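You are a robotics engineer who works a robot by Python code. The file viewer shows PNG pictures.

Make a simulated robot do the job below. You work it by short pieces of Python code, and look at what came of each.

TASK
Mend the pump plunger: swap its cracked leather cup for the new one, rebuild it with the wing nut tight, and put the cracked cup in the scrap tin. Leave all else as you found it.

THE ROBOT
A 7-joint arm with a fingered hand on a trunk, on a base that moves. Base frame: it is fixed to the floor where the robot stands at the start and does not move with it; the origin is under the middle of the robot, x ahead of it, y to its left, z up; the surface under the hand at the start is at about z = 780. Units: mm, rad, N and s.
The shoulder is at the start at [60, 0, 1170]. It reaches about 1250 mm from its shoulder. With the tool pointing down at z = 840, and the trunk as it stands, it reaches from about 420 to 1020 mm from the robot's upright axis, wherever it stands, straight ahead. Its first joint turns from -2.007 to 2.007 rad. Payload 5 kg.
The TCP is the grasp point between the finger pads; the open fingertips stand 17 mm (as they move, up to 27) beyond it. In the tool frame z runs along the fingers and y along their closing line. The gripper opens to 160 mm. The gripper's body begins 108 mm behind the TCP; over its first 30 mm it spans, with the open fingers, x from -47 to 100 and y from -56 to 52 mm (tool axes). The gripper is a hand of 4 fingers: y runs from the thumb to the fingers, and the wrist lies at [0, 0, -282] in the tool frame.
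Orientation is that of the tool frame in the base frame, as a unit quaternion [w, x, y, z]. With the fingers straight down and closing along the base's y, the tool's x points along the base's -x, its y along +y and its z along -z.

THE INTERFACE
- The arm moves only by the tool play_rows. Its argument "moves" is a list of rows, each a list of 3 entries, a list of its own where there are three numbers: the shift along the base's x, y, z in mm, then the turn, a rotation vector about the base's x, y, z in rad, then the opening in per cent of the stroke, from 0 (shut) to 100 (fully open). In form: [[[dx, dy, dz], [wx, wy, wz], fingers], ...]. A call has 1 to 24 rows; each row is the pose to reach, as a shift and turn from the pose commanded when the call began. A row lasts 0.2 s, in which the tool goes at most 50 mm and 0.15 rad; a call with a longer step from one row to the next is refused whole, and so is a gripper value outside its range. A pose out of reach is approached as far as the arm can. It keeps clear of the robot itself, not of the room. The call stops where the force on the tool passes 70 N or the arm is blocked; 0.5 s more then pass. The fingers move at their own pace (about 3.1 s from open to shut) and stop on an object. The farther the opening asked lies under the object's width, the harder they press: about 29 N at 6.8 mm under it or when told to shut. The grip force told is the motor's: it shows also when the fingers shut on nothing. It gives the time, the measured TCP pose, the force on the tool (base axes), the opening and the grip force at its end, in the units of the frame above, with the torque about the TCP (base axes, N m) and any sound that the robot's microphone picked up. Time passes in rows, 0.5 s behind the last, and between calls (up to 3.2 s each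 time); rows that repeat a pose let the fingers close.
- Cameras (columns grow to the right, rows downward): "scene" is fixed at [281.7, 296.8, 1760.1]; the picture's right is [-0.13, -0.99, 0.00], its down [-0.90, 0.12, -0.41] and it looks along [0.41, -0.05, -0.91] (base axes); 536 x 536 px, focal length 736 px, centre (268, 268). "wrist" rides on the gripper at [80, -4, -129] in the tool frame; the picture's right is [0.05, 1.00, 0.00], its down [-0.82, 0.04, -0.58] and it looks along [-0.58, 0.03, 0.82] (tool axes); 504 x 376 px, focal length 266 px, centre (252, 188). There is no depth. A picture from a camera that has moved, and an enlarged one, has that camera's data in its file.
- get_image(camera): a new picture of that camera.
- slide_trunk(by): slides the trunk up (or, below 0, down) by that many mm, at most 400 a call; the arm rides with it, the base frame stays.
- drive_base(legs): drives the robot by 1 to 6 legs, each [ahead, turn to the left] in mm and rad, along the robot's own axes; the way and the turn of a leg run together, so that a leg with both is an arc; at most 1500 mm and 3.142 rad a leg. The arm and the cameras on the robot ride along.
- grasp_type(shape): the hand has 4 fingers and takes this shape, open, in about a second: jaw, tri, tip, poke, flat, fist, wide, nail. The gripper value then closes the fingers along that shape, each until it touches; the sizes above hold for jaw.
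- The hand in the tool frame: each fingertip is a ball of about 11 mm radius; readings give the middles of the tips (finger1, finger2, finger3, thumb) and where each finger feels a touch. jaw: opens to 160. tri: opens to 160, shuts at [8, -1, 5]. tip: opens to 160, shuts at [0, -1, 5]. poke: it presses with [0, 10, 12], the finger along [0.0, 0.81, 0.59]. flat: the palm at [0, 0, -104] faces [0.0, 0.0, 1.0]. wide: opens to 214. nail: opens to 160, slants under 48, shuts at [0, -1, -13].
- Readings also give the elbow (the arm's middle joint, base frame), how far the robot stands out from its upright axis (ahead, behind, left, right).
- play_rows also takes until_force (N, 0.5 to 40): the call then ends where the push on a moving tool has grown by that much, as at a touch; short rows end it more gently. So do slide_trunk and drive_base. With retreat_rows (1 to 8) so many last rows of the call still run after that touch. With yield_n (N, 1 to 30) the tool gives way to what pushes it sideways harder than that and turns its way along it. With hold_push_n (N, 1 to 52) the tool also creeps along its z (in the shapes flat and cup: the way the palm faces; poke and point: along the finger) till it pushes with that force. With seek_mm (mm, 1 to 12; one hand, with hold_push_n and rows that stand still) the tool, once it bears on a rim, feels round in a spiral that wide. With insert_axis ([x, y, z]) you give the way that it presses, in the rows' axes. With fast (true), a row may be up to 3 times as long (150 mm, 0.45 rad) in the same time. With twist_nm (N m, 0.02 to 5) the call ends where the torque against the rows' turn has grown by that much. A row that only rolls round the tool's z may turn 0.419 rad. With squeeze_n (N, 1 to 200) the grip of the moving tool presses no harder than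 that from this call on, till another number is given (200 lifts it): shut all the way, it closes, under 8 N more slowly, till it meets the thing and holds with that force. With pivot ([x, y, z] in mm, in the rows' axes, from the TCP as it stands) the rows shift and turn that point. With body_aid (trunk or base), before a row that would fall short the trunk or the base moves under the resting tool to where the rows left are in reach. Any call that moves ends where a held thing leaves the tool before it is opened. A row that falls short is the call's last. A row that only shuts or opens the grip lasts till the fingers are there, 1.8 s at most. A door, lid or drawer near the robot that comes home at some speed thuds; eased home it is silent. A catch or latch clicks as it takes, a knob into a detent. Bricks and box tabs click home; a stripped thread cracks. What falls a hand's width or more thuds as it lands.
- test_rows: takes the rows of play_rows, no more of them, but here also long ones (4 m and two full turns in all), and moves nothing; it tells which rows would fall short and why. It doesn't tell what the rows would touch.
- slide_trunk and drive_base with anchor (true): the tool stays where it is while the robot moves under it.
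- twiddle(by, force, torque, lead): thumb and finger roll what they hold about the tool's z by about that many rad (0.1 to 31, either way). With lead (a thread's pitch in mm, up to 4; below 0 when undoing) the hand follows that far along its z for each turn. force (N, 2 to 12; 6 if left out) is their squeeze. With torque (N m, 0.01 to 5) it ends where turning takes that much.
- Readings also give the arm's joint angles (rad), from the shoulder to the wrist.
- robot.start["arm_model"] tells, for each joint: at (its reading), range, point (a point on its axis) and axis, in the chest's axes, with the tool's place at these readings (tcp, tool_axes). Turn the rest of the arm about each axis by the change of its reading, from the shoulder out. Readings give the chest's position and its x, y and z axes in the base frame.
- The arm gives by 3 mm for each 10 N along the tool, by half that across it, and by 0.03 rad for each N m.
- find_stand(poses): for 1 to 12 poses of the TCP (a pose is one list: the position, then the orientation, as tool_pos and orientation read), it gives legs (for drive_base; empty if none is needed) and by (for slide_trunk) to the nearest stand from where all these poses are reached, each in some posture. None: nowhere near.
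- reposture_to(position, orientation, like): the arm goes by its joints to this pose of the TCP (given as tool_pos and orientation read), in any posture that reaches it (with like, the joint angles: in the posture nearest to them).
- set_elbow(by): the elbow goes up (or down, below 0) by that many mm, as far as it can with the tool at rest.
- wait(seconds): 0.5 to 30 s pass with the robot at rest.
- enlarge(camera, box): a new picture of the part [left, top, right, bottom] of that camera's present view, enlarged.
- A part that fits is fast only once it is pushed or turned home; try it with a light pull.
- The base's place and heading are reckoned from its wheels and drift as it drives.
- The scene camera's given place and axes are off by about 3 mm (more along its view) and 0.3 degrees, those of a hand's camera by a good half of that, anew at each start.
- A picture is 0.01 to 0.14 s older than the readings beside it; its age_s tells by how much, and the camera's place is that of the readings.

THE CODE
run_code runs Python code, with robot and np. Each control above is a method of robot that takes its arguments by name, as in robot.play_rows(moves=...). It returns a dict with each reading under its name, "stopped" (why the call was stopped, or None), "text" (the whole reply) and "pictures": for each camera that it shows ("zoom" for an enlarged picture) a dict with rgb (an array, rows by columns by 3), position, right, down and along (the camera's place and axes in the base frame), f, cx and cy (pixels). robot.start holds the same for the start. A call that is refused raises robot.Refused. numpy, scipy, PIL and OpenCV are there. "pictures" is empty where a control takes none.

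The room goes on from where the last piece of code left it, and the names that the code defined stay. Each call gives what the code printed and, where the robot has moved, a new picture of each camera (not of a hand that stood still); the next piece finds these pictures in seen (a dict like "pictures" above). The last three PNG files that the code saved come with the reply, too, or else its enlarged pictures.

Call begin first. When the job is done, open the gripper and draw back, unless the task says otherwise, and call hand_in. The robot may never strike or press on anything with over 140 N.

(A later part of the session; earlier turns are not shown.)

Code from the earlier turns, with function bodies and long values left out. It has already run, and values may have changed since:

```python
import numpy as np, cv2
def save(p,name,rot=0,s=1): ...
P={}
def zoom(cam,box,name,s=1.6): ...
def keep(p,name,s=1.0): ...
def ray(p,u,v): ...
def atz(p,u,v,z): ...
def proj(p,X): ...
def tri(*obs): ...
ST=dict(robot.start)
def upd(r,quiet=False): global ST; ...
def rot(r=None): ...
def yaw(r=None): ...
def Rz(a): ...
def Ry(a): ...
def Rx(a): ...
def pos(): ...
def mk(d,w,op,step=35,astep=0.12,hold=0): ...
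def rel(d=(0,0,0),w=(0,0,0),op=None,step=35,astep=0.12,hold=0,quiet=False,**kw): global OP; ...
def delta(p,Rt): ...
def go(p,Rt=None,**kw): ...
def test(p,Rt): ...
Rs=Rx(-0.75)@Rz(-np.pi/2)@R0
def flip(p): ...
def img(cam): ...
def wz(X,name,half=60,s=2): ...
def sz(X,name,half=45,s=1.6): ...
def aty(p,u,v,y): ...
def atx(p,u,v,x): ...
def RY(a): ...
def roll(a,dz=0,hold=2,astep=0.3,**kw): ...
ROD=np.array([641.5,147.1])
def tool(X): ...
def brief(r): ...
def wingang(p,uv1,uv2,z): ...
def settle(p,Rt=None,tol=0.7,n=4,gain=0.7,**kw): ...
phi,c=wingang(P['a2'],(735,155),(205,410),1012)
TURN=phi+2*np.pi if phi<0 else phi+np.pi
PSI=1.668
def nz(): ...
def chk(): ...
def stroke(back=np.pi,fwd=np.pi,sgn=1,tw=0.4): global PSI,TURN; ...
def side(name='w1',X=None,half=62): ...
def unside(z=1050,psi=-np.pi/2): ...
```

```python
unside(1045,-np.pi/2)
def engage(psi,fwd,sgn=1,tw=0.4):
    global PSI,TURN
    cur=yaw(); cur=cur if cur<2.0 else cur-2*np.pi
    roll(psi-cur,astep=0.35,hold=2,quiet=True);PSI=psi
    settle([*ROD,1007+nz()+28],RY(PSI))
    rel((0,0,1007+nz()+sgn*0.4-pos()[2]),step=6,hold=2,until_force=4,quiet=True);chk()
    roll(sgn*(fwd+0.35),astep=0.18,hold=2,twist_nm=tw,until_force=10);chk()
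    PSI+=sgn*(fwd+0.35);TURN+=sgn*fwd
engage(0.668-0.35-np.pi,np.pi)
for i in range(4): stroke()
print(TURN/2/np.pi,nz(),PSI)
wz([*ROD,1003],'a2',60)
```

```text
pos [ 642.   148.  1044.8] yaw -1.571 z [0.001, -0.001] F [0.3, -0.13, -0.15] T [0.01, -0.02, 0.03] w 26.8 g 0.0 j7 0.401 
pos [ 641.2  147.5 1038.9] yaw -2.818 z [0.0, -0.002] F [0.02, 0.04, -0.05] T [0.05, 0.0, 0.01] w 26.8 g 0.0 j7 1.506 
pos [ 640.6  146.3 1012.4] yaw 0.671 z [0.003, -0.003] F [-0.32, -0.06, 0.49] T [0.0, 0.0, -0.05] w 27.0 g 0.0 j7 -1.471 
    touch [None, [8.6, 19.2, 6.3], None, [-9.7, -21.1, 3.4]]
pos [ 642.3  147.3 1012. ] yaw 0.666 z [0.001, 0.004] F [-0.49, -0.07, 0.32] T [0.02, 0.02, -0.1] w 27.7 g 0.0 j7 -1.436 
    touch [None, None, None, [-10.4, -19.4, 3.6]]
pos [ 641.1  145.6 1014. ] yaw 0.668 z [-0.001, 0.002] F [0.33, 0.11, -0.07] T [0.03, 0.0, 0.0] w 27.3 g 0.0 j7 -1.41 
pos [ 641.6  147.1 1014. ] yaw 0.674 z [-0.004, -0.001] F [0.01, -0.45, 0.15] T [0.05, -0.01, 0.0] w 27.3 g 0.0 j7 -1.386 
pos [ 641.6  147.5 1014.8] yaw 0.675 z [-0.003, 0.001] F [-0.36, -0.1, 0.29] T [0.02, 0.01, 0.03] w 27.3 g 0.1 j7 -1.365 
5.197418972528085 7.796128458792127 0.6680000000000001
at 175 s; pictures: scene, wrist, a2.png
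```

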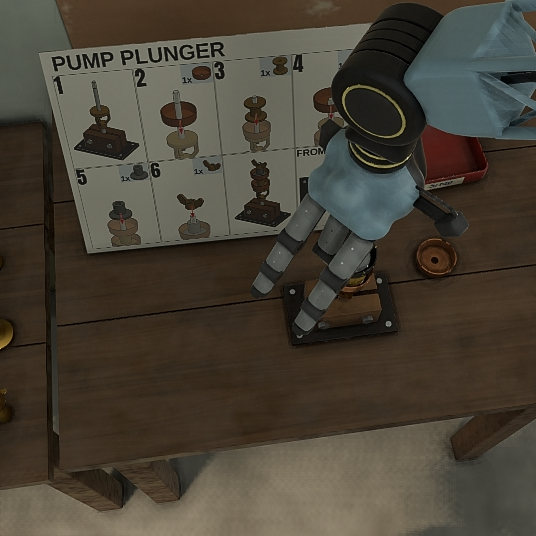

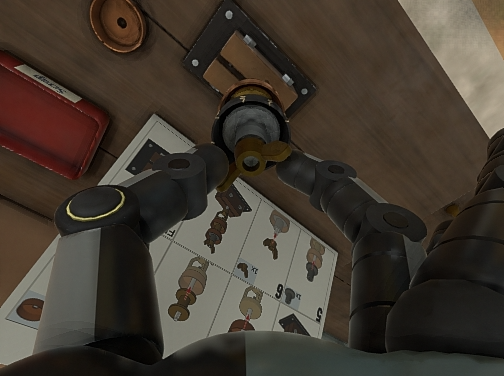

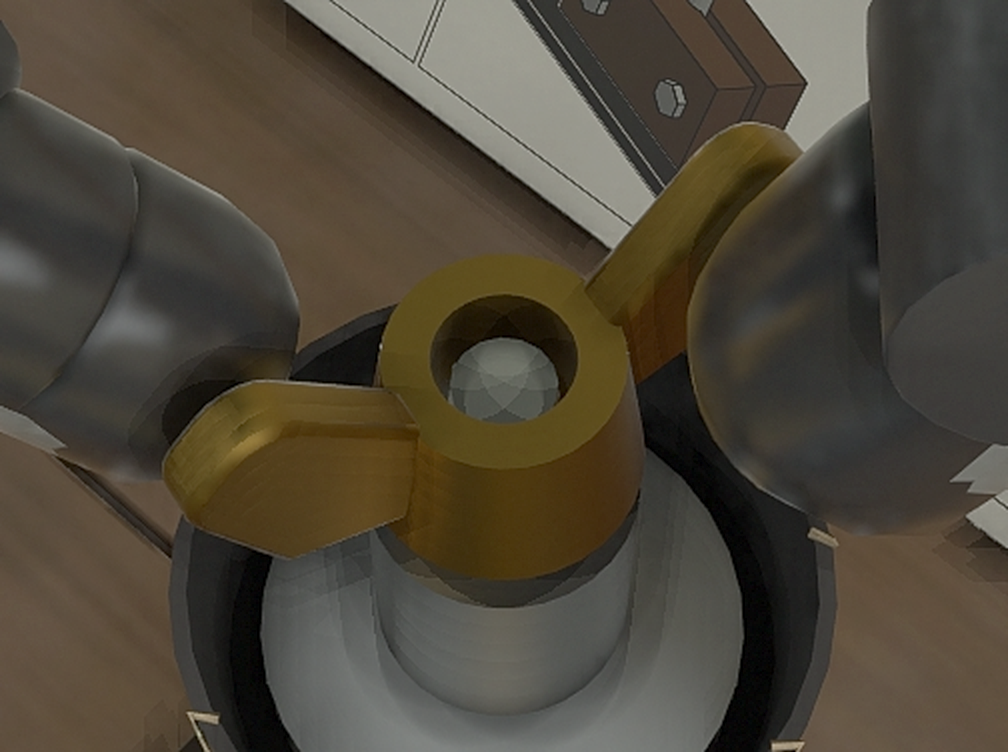

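```python
phi,c=wingang(P['a2'],(750,140),(235,408),1016.5);print(phi,c)
psi=-np.pi/2+phi%np.pi;print(psi,yaw())
roll(psi-yaw(),astep=0.15,until_force=8)
settle([*ROD,1003.5],RY(psi),tol=0.5)
wz([*ROD,1003],'a1',60)
rel(op=0,hold=6,squeeze_n=5);print(ST['fingertips'])
wz([*ROD,1003],'a2',60)
```

```text
1.280165919160933 [ 642.03  147.54 1016.5 ]
-0.29063040763396364 0.6751424747805254
pos [ 641.6  147.5 1014.9] yaw -0.295 z [-0.003, 0.005] F [-0.07, -0.26, -0.18] T [0.05, 0.07, 0.01] w 27.3 g 0.1 j7 -0.552 
pos [ 642.9  147.9 1004.5] yaw -0.283 z [0.004, -0.001] F [-0.14, 0.64, -0.2] T [0.0, 0.02, 0.0] w 27.3 g 0.0 j7 -0.538 
pos [ 642.7  147.8 1004.5] yaw -0.283 z [0.006, -0.001] F [-0.19, -0.05, 0.01] T [0.02, 0.01, -0.01] w 15.7 g 4.7 j7 -0.538 
    touch [None, [-1.2, 9.6, 6.5], None, [-0.3, -11.2, 5.8]]
[[29.5, 99.4, 2.3], [-0.1, 17.5, 6.1], [-29.8, 99.9, 3.0], [-0.4, -20.6, 3.9]]
at 183 s; pictures: scene, wrist, a1.png, a2.png
```

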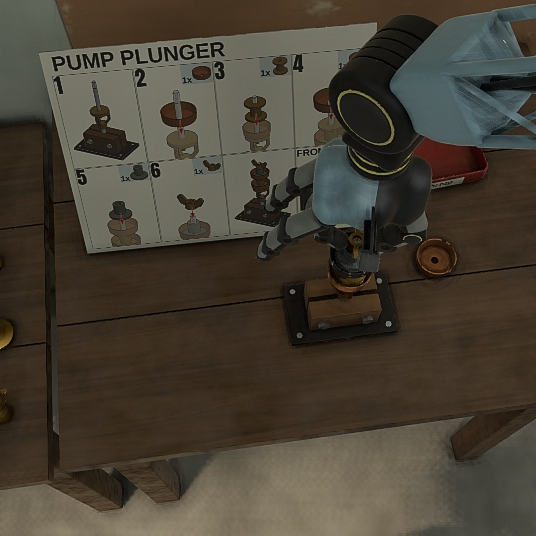

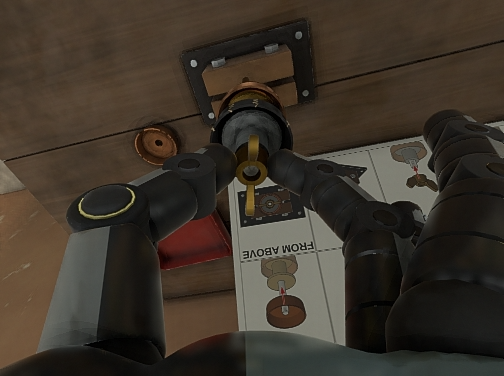

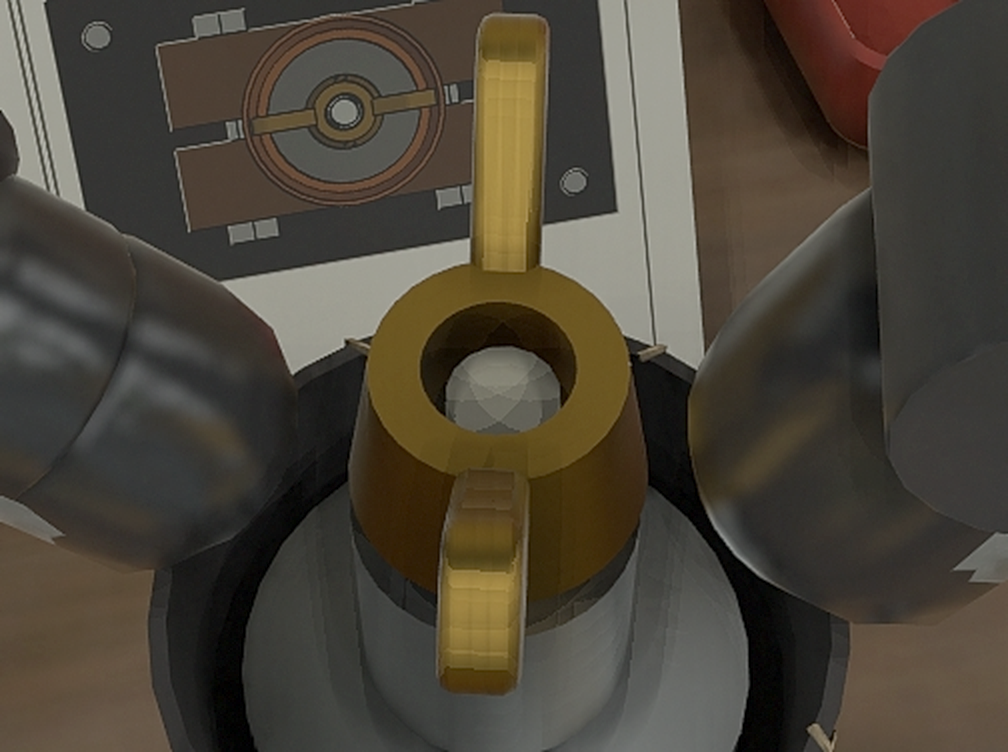

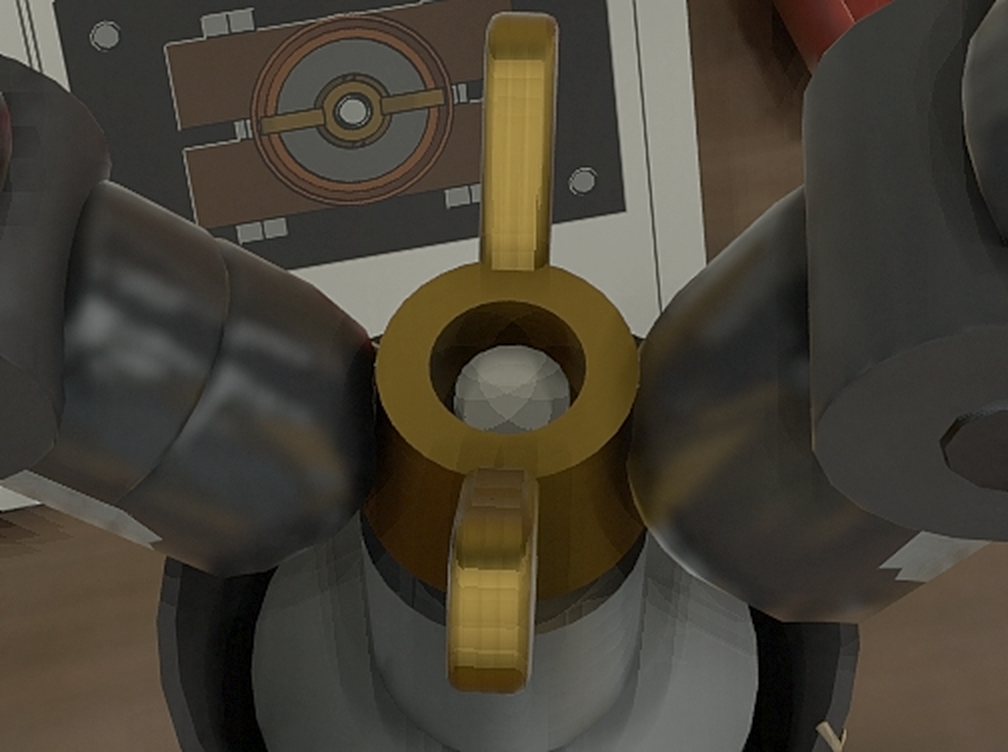

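```python
NUTPOSE=(pos(),yaw());P['nutgrip']=P['a2']
rel(op=0,hold=2,squeeze_n=7)
rel((0,0,5),step=1,hold=3,until_force=2.5)
wz([*ROD,1006],'a1',60)
```

```text
pos [ 642.7  147.8 1004.6] yaw -0.283 z [0.006, 0.001] F [-0.1, -0.43, -0.05] T [0.01, -0.03, 0.01] w 15.6 g 6.9 j7 -0.538 
    touch [None, [-0.9, 9.4, 7.4], None, [-0.8, -10.9, 5.5]]
pos [ 641.   147.4 1008.9] yaw -0.283 z [0.006, 0.001] F [-0.08, -0.16, -0.38] T [-0.04, 0.02, -0.01] w 15.6 g 6.7 j7 -0.543 
    touch [None, [-0.3, 10.2, 6.8], None, [-0.7, -10.9, 6.4]]
at 185 s; pictures: scene, wrist, a1.png
```

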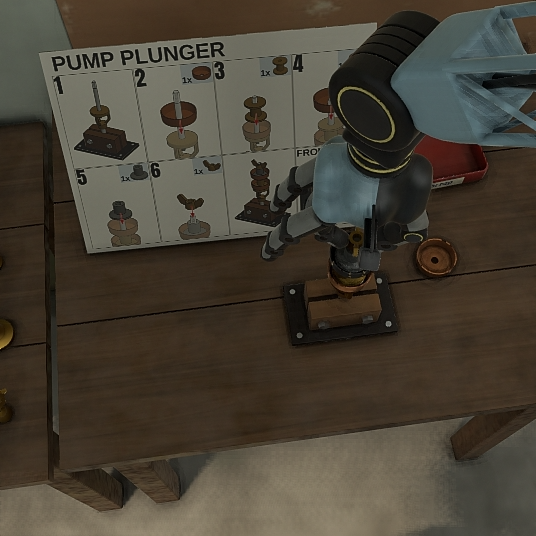

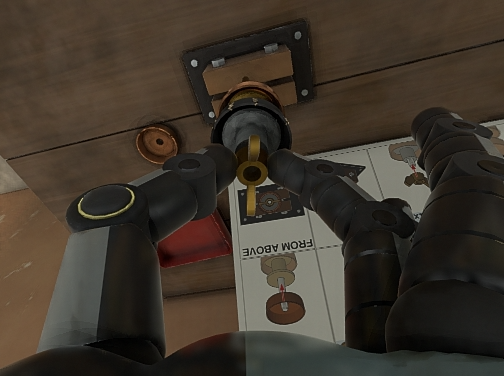

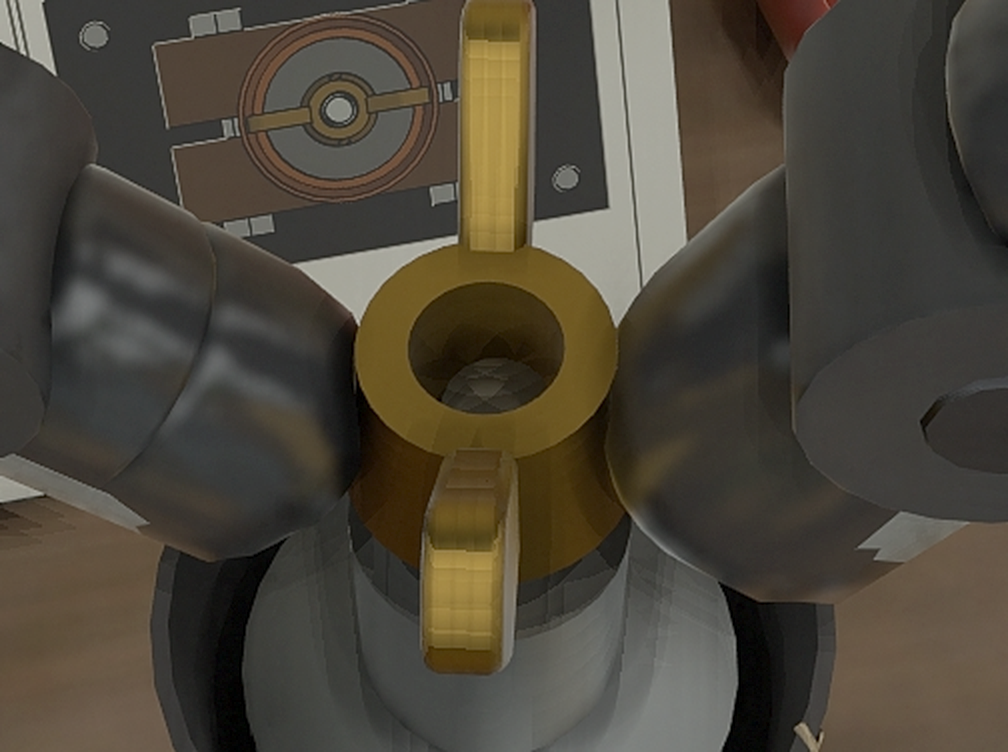

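```python
rel((0,0,15),step=2,hold=1,until_force=2.5);chk()
rel((0,0,30),step=8,hold=2)
wz([*ROD,1015],'a1',70)
go([540,370,1050],RY(0),step=20,astep=0.05,hold=1)
go([540,370,830],RY(0),step=20,hold=3)
wz(pos()+[0,0,-10],'a2',70)
```

```text
pos [ 641.3  146.9 1024.2] yaw -0.285 z [0.006, 0.001] F [-0.3, 0.4, -0.3] T [0.01, 0.04, 0.0] w 15.6 g 3.2 j7 -0.56 
    touch [None, [-2.1, 9.3, 6.3], None, [-2.1, -9.0, 5.1]]
pos [ 641.7  148.2 1055.2] yaw -0.285 z [0.008, -0.001] F [-0.64, -0.37, 0.09] T [0.01, -0.01, -0.01] w 15.6 g 3.3 j7 -0.595 
    touch [None, [-1.8, 9.5, 7.4], None, [-2.2, -9.8, 5.6]]
pos [ 540.1  368.5 1048.6] yaw 0.002 z [-0.006, 0.002] F [0.3, -0.5, -0.6] T [0.03, -0.01, -0.02] w 16.0 g 3.0 j7 -0.428 
    touch [None, [-3.2, 8.9, 6.8], None, [-2.5, -10.5, 6.3]]
pos [538.1 372.3 830.4] yaw -0.002 z [0.0, 0.0] F [0.14, 0.35, -0.65] T [-0.01, 0.03, 0.02] w 15.0 g 3.3 j7 -0.187 
    touch [None, [-2.1, 8.5, 6.6], None, [-2.6, -9.9, 5.3]]
at 195 s; pictures: scene, wrist, a1.png, a2.png
```

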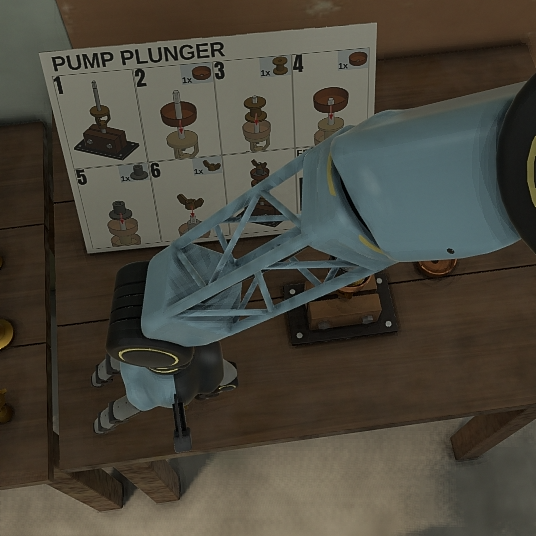

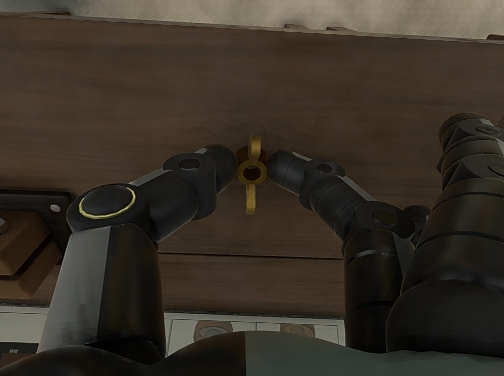

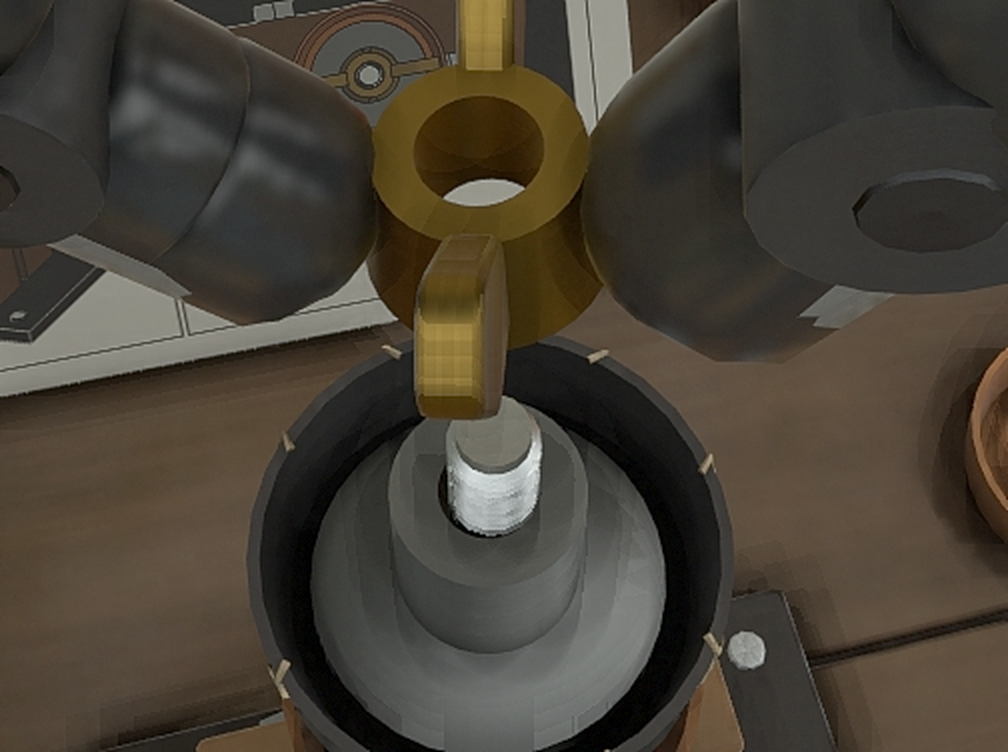

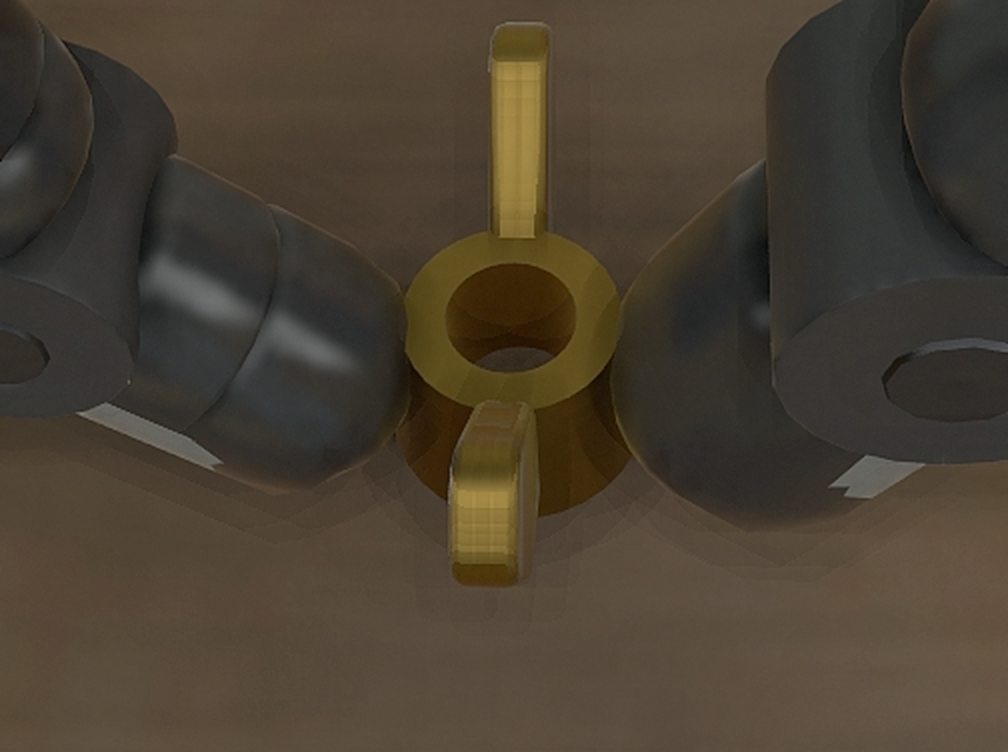

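```python
rel((0,0,-20),step=5,hold=1,until_force=3);chk()
rel((0,0,-20),step=1,hold=2,until_force=2)
wz(pos()+[0,0,-10],'a2',70)
```

```text
pos [539.  371.5 810.6] yaw -0.000 z [-0.002, 0.0] F [0.3, 0.4, 0.1] T [-0.02, 0.01, -0.02] w 15.0 g 3.4 j7 -0.171 
    touch [None, [-2.3, 9.3, 6.8], None, [-2.0, -9.5, 6.1]]
pos [539.8 371.1 800. ] yaw -0.002 z [0.0, 0.0] F [0.5, 0.4, -0.4] T [0.0, -0.01, 0.0] w 14.8 g 2.8 j7 -0.161 STOP:stopped in row 13: the force on the tool changed by as much as was asked; the commanded pose now lies on the row's line, as far along as the tool got
    touch [None, [-2.3, 9.1, 6.2], None, [-2.7, -10.1, 6.9]]
    stopped in row 13 the force on the tool changed by as much as was asked; the commanded pose now lies on the row's line, as far along as the tool got
at 199 s; pictures: scene, wrist, a2.png
```

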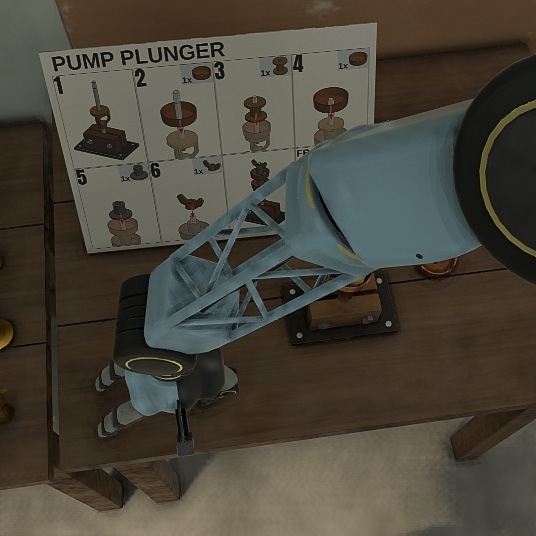

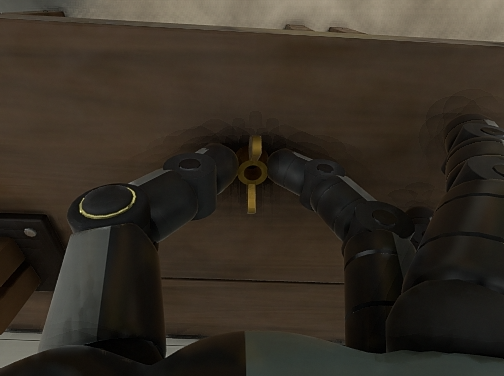

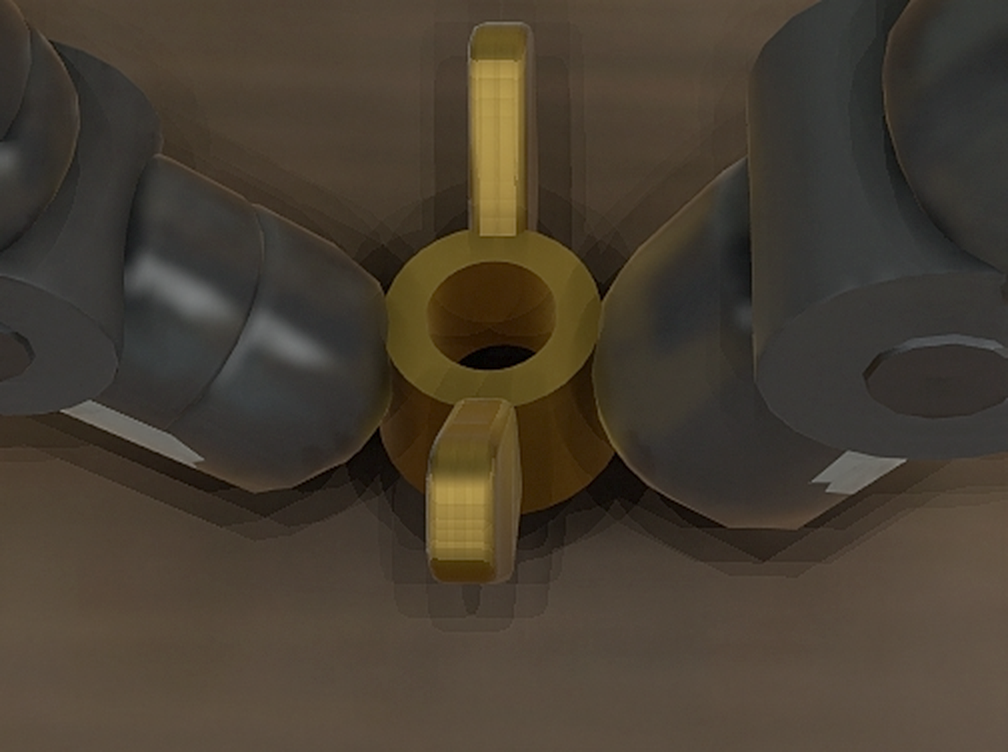

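```python
NUT=pos().copy()
rel(op=20,hold=4)
wz(pos()+[0,0,-10],'a1',70)
rel((0,0,50),step=10,hold=2)
wz([NUT[0],NUT[1],795],'a2',60)
```

```text
pos [539.7 371.  800.2] yaw -0.002 z [0.0, 0.0] F [-0.18, -0.04, -0.28] T [0.0, 0.01, 0.05] w 29.8 g 0.1 j7 -0.162 
pos [540.5 370.9 852.1] yaw -0.002 z [0.0, 0.0] F [0.02, 0.02, 0.21] T [0.0, 0.01, 0.01] w 29.8 g 0.0 j7 -0.222
at 203 s; pictures: scene, wrist, a1.png, a2.png
```

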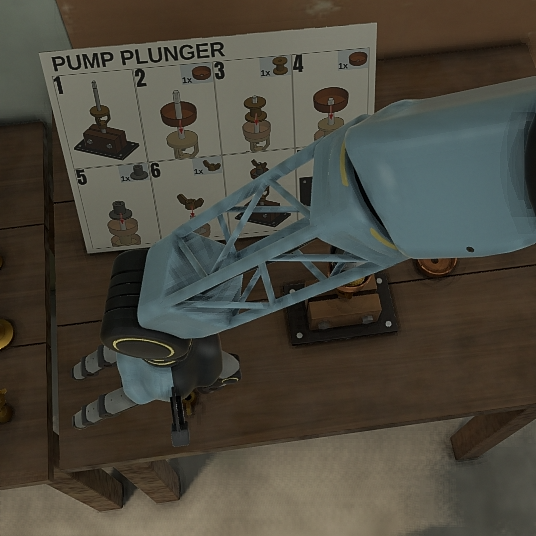

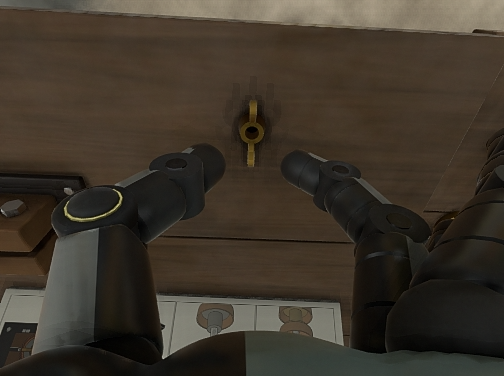

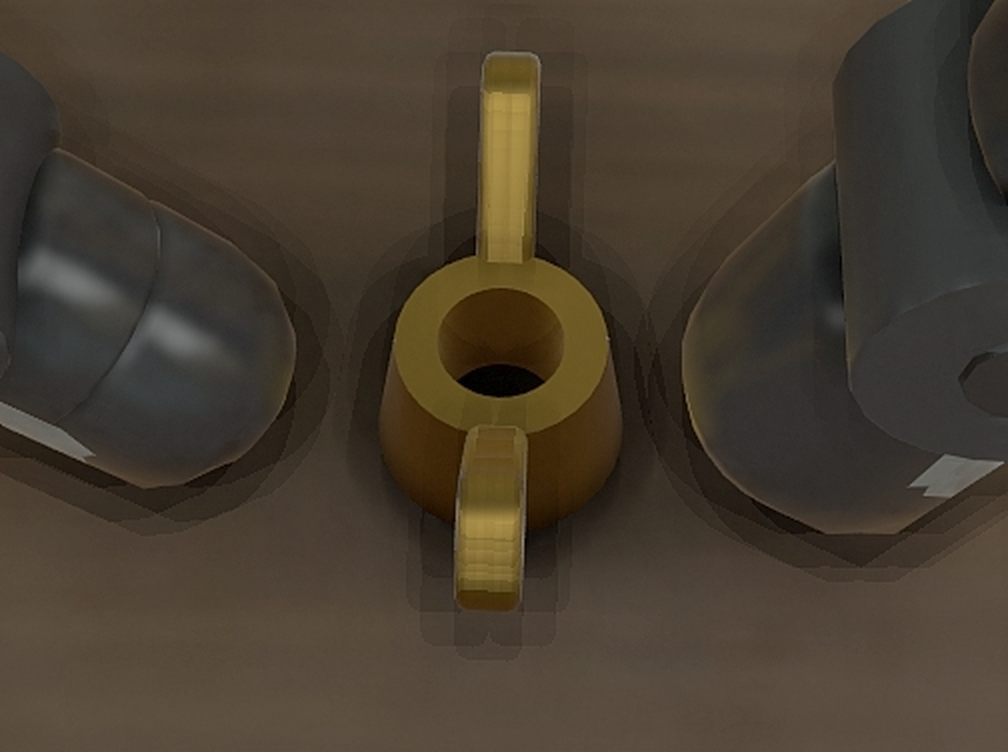

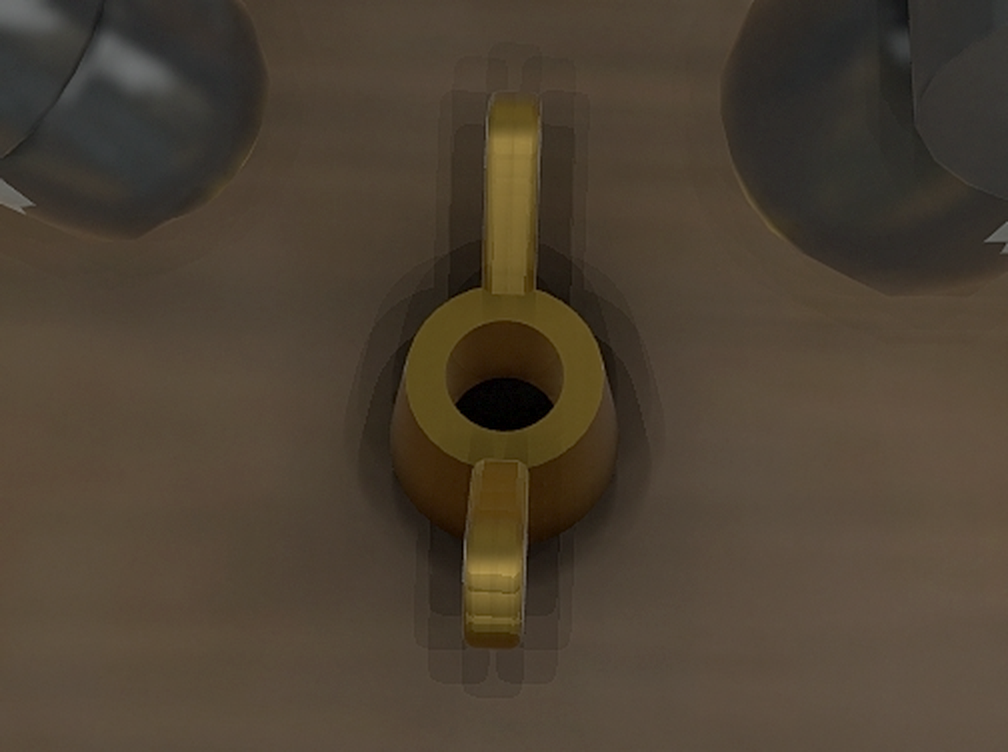

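```python
P['nut_table']=P['a1'];P['nut_table_hi']=P['a2']
go([560,370,1050],RY(0),op=18,hold=1)
go([*ROD,1045],RY(0),hold=2)
settle([*ROD,1030],RY(0))
wz([*ROD,990],'a1',60)
rel((0,0,-38),step=5,hold=2,until_force=3)
wz([*ROD,985],'a2',70)
```

```text
pos [ 558.8  370.9 1049.2] yaw -0.000 z [0.0, 0.0] F [0.0, 0.3, -1.0] T [0.0, 0.01, 0.05] w 28.8 g 0.1 j7 -0.449 
pos [ 640.4  147.5 1045.3] yaw -0.002 z [-0.002, 0.002] F [0.04, -0.62, -0.06] T [-0.03, -0.04, 0.0] w 28.7 g 0.2 j7 -0.836 
pos [ 641.3  146.1 1031. ] yaw -0.002 z [-0.002, 0.0] F [-0.15, 0.05, 0.06] T [0.0, -0.02, 0.01] w 28.7 g 0.0 j7 -0.815 
pos [641.3 145.9 991.1] yaw -0.002 z [-0.002, 0.0] F [0.15, 0.31, 0.21] T [-0.02, 0.01, 0.05] w 28.7 g 0.2 j7 -0.777
at 212 s; pictures: scene, wrist, a1.png, a2.png
```

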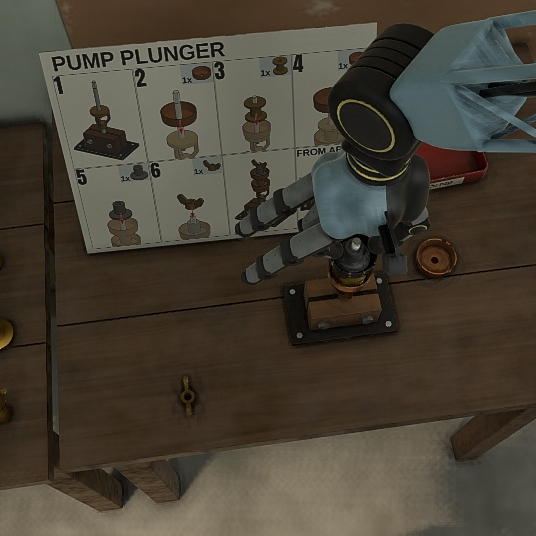

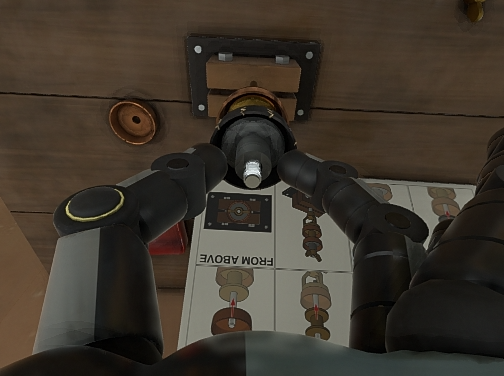

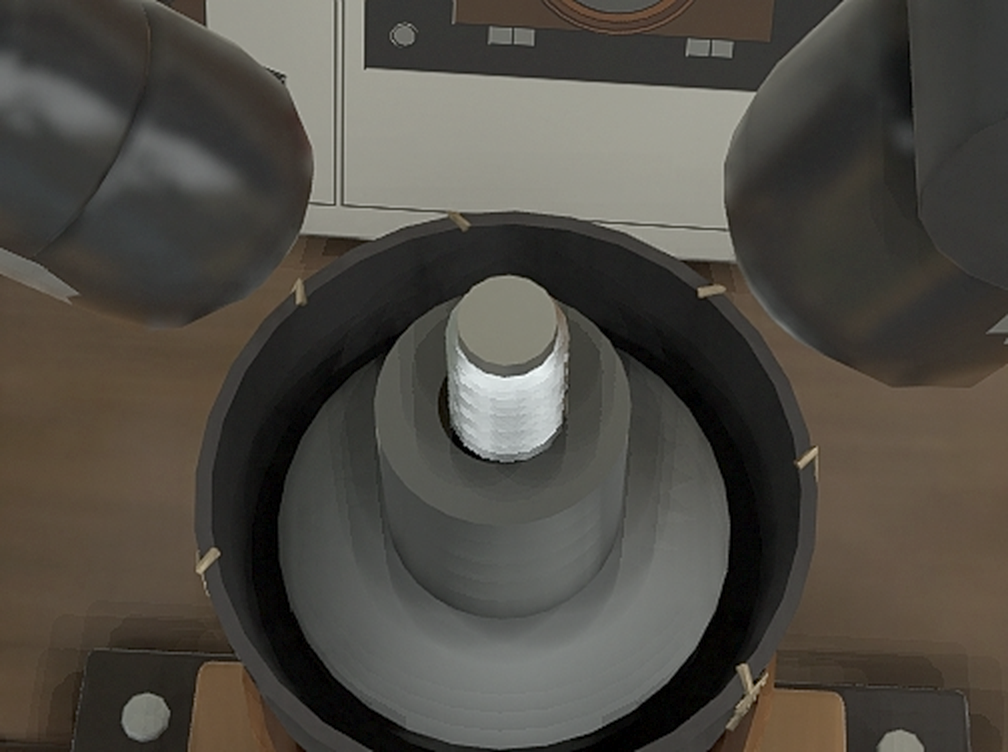

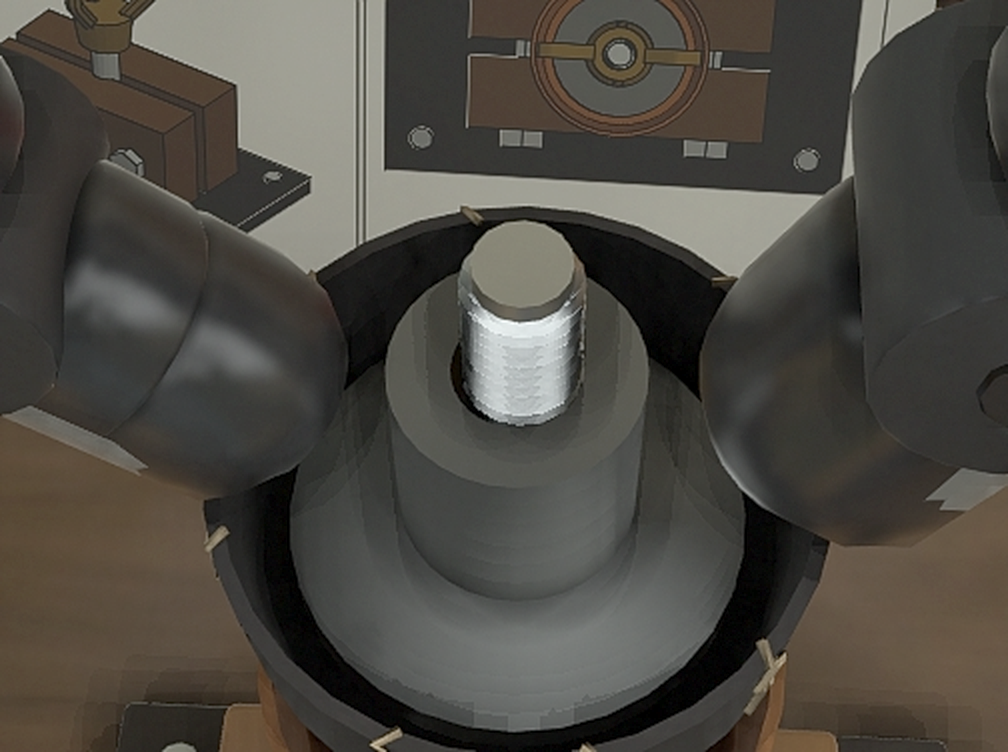

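```python
rel((0.2,0.8,0),hold=1)
rel((0,0,-8),step=0.7,hold=2,until_force=2)
ZT=pos()[2]
if ST['stopped']: rel((0,0,0.4),hold=1)
rel(op=0,hold=6,squeeze_n=6);print(ST['fingertips'])
wz([*ROD,985],'a2',70)
```

```text
pos [642.2 147.7 992.9] yaw -0.002 z [-0.002, 0.0] F [-0.1, -0.1, -0.2] T [-0.02, 0.01, 0.01] w 28.7 g 0.0 j7 -0.777 
pos [642.5 147.6 989.3] yaw -0.002 z [-0.002, 0.0] F [0.2, 0.8, -0.2] T [-0.02, -0.01, -0.03] w 28.6 g 0.1 j7 -0.773 STOP:stopped in row 11: the force on the tool changed by as much as was asked; the commanded pose now lies on the row's line, as far along as the tool got
    stopped in row 11 the force on the tool changed by as much as was asked; the commanded pose now lies on the row's line, as far along as the tool got
pos [642.3 146.2 989.5] yaw -0.002 z [-0.002, 0.0] F [-0.4, 0.7, 0.3] T [-0.02, -0.01, 0.01] w 28.0 g 0.0 j7 -0.775 
pos [642.5 146.4 989.1] yaw -0.002 z [-0.002, 0.0] F [0.16, 0.11, -0.11] T [0.02, -0.01, -0.01] w 16.8 g 5.7 j7 -0.775 
    touch [None, [-0.3, 10.8, 6.2], None, [-1.0, -11.4, 4.0]]
[[30.1, 96.4, 4.4], [-0.1, 19.0, 5.1], [-29.8, 95.2, 3.6], [-0.7, -21.1, 4.2]]
at 218 s; pictures: scene, wrist, a2.png
```

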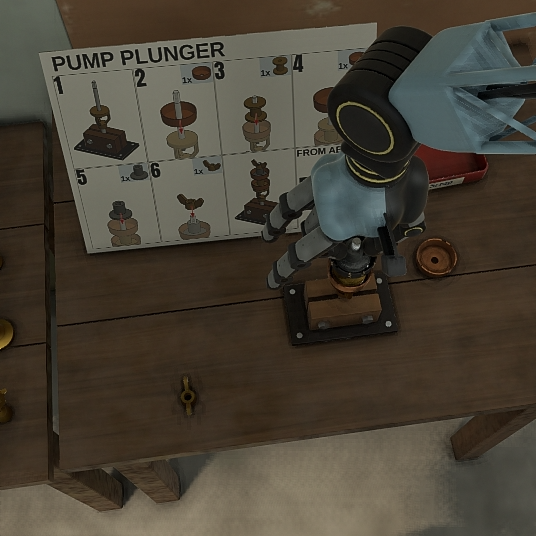

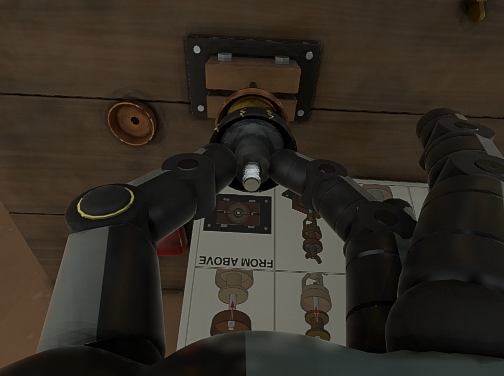

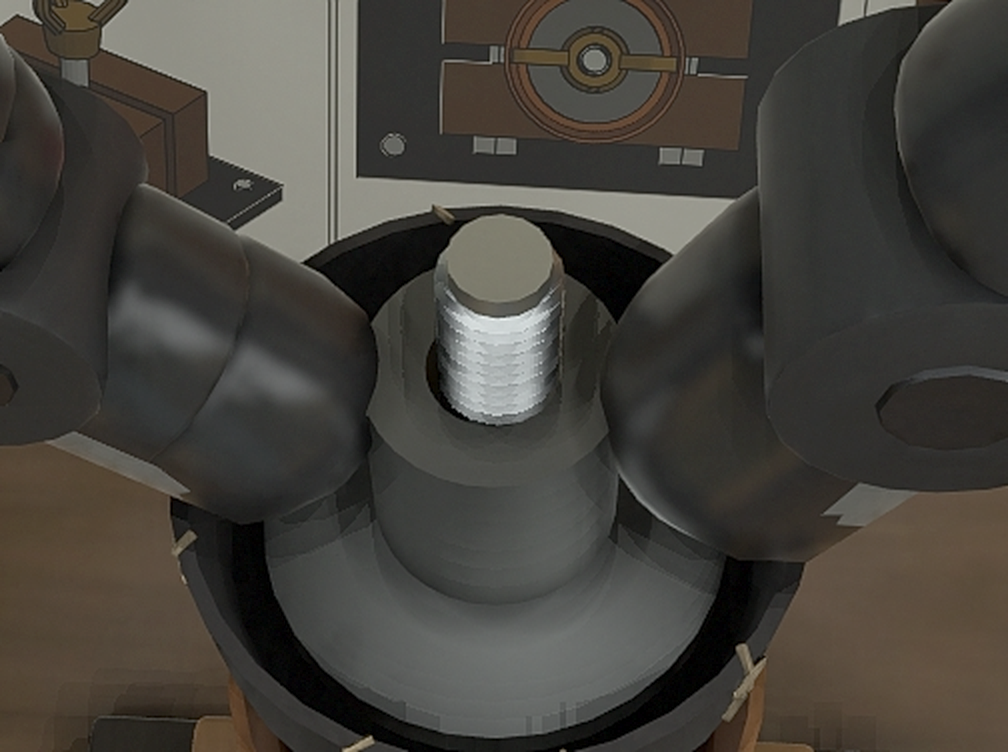

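```python
rel(op=15,hold=4)
rel((0,0,-5),step=0.4,hold=2,until_force=2.5)
rel(op=0,hold=6,squeeze_n=6);print(ST['fingertips'])
wz([*ROD,985],'a2',70)
```

```text
pos [642.5 146.4 989.3] yaw -0.002 z [-0.002, 0.0] F [-0.1, -0.27, -0.09] T [0.02, -0.04, -0.02] w 22.6 g 0.1 j7 -0.775 
pos [641.5 147.7 991. ] yaw -0.002 z [-0.002, 0.0] F [0.0, 0.5, -0.5] T [0.04, 0.02, -0.03] w 22.7 g 0.1 j7 -0.777 STOP:stopped in row 3: the force on the tool changed by as much as was asked; the commanded pose now lies on the row's line, as far along as the tool got
    stopped in row 3 the force on the tool changed by as much as was asked; the commanded pose now lies on the row's line, as far along as the tool got
pos [641.4 147.7 990.9] yaw -0.002 z [-0.002, 0.0] F [0.27, -0.07, 0.17] T [0.02, 0.02, -0.01] w 16.7 g 6.4 j7 -0.777 
    touch [None, [-0.3, 9.6, 7.2], None, [-1.2, -10.8, 4.5]]
[[29.9, 98.3, 2.6], [0.7, 18.6, 7.1], [-30.2, 94.8, 4.5], [0.5, -21.4, 3.7]]
at 224 s; pictures: scene, wrist, a2.png
```

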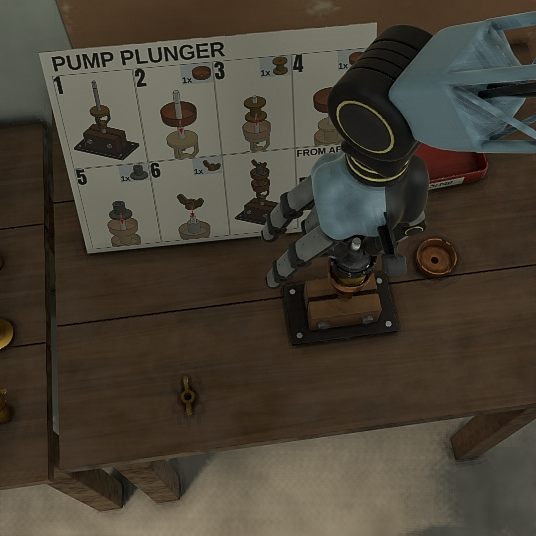

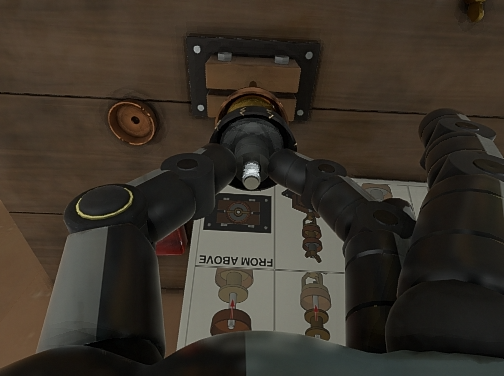

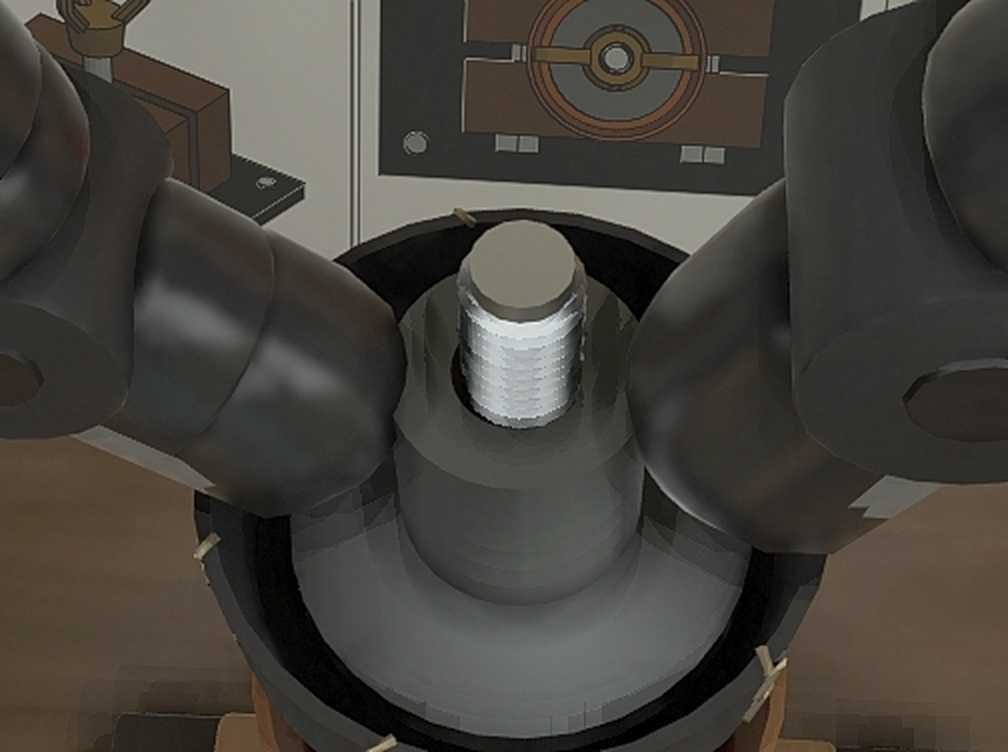

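```python
rel(op=15,hold=4)
for i in range(4):
    rel((0,0,-1),hold=3)
    if ST['mean force'][2]>2.5: break
wz([*ROD,985],'a2',70)
```

```text
pos [641.4 147.7 991.1] yaw -0.002 z [-0.002, 0.0] F [-0.03, -0.09, -0.2] T [0.02, -0.02, 0.0] w 24.1 g 0.1 j7 -0.777 
pos [642.  148.4 989.7] yaw -0.002 z [-0.002, 0.0] F [-0.08, 0.0, -0.27] T [0.03, 0.01, 0.0] w 24.1 g 0.1 j7 -0.775 
pos [642.  147.4 990.3] yaw -0.002 z [-0.002, -0.002] F [-0.1, -0.52, 1.58] T [-0.02, 0.02, -0.01] w 23.9 g 0.1 j7 -0.773 
pos [642.1 147.3 989.8] yaw 0.000 z [-0.002, -0.002] F [-0.05, -0.42, 2.43] T [-0.1, -0.01, 0.02] w 24.3 g 0.0 j7 -0.773 
    touch [None, None, None, [-1.5, -27.7, 18.7]]
pos [641.6 147.3 989.8] yaw -0.000 z [0.0, -0.004] F [0.44, -0.1, 4.58] T [-0.15, 0.01, -0.01] w 23.9 g 0.1 j7 -0.771 
    touch [None, None, None, [-0.9, -26.7, 17.7]]
at 230 s; pictures: scene, wrist, a2.png
```

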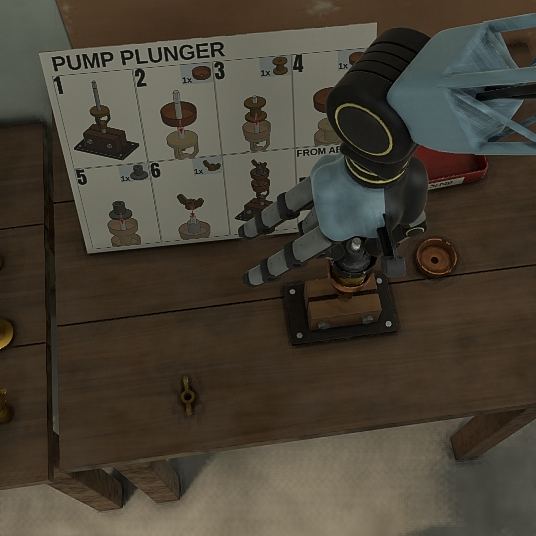

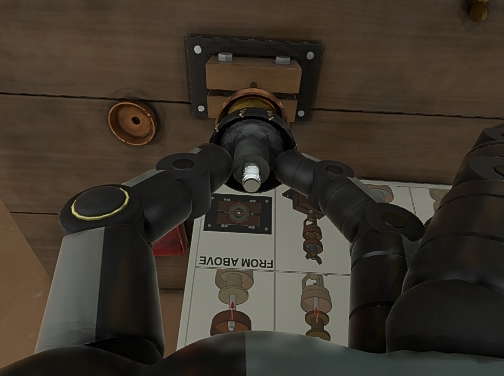

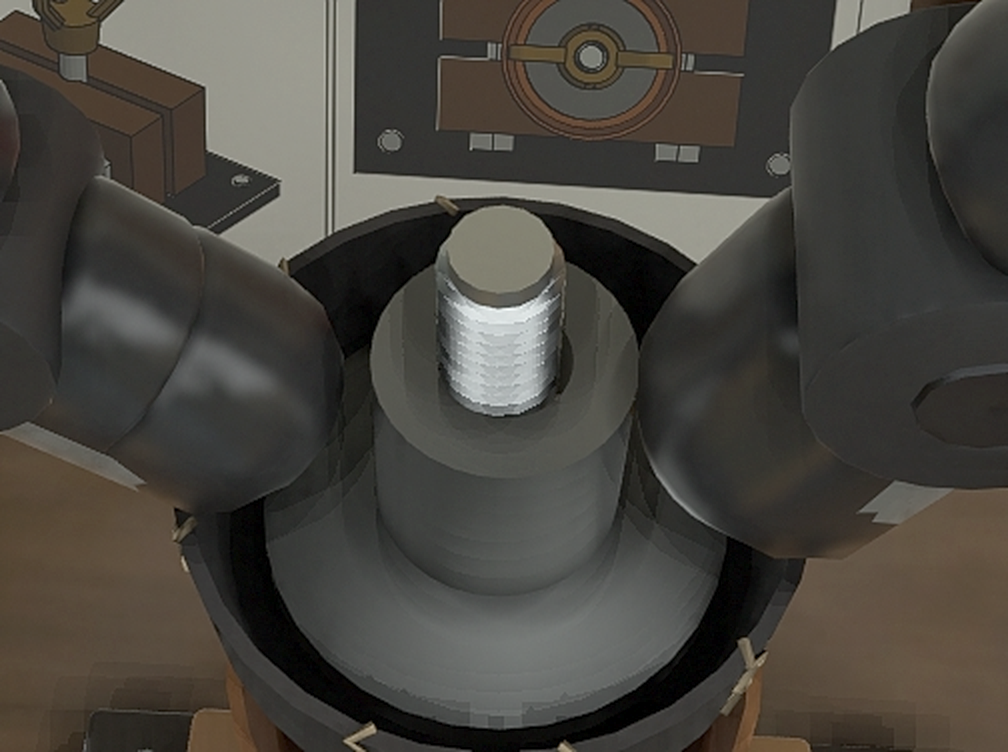

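```python
rel((0,0,2),hold=3)
rel(op=0,hold=6,squeeze_n=8);print(ST['fingertips'])
FOLPOSE=pos().copy()
wz([*ROD,985],'a1',70)
rel((0,0,10),step=1,hold=3,until_force=4)
upd(robot.wait(seconds=3))
wz([*ROD,995],'a2',70)
```

```text
pos [640.8 148.2 988.5] yaw -0.000 z [-0.002, 0.0] F [0.16, 0.26, 0.88] T [0.02, 0.0, -0.01] w 25.2 g 0.0 j7 -0.773 
pos [640.8 148.3 988.3] yaw -0.000 z [-0.002, 0.002] F [-0.28, 0.36, 0.12] T [0.04, -0.01, 0.01] w 18.6 g 7.6 j7 -0.773 
    touch [None, [-0.7, 9.7, 6.2], None, [-1.5, -13.2, 3.7]]
[[30.4, 95.3, 3.8], [0.0, 17.4, 5.5], [-30.6, 95.4, 3.7], [0.4, -23.4, 4.1]]
pos [642.2 148.2 997.5] yaw -0.000 z [-0.002, 0.002] F [-0.38, 0.55, -1.71] T [0.01, -0.05, -0.01] w 18.6 g 8.3 j7 -0.785 
    touch [None, [-1.1, 8.6, 6.5], None, [-0.6, -11.7, 4.2]]
pos [642.2 148.2 997.5] yaw -0.000 z [-0.002, 0.002] F [-0.45, 0.75, -1.25] T [0.04, 0.05, -0.01] w 18.6 g 8.1 j7 -0.785 
    touch [None, [-1.2, 9.2, 6.6], None, [-0.7, -13.0, 3.5]]
at 239 s; pictures: scene, wrist, a1.png, a2.png
```

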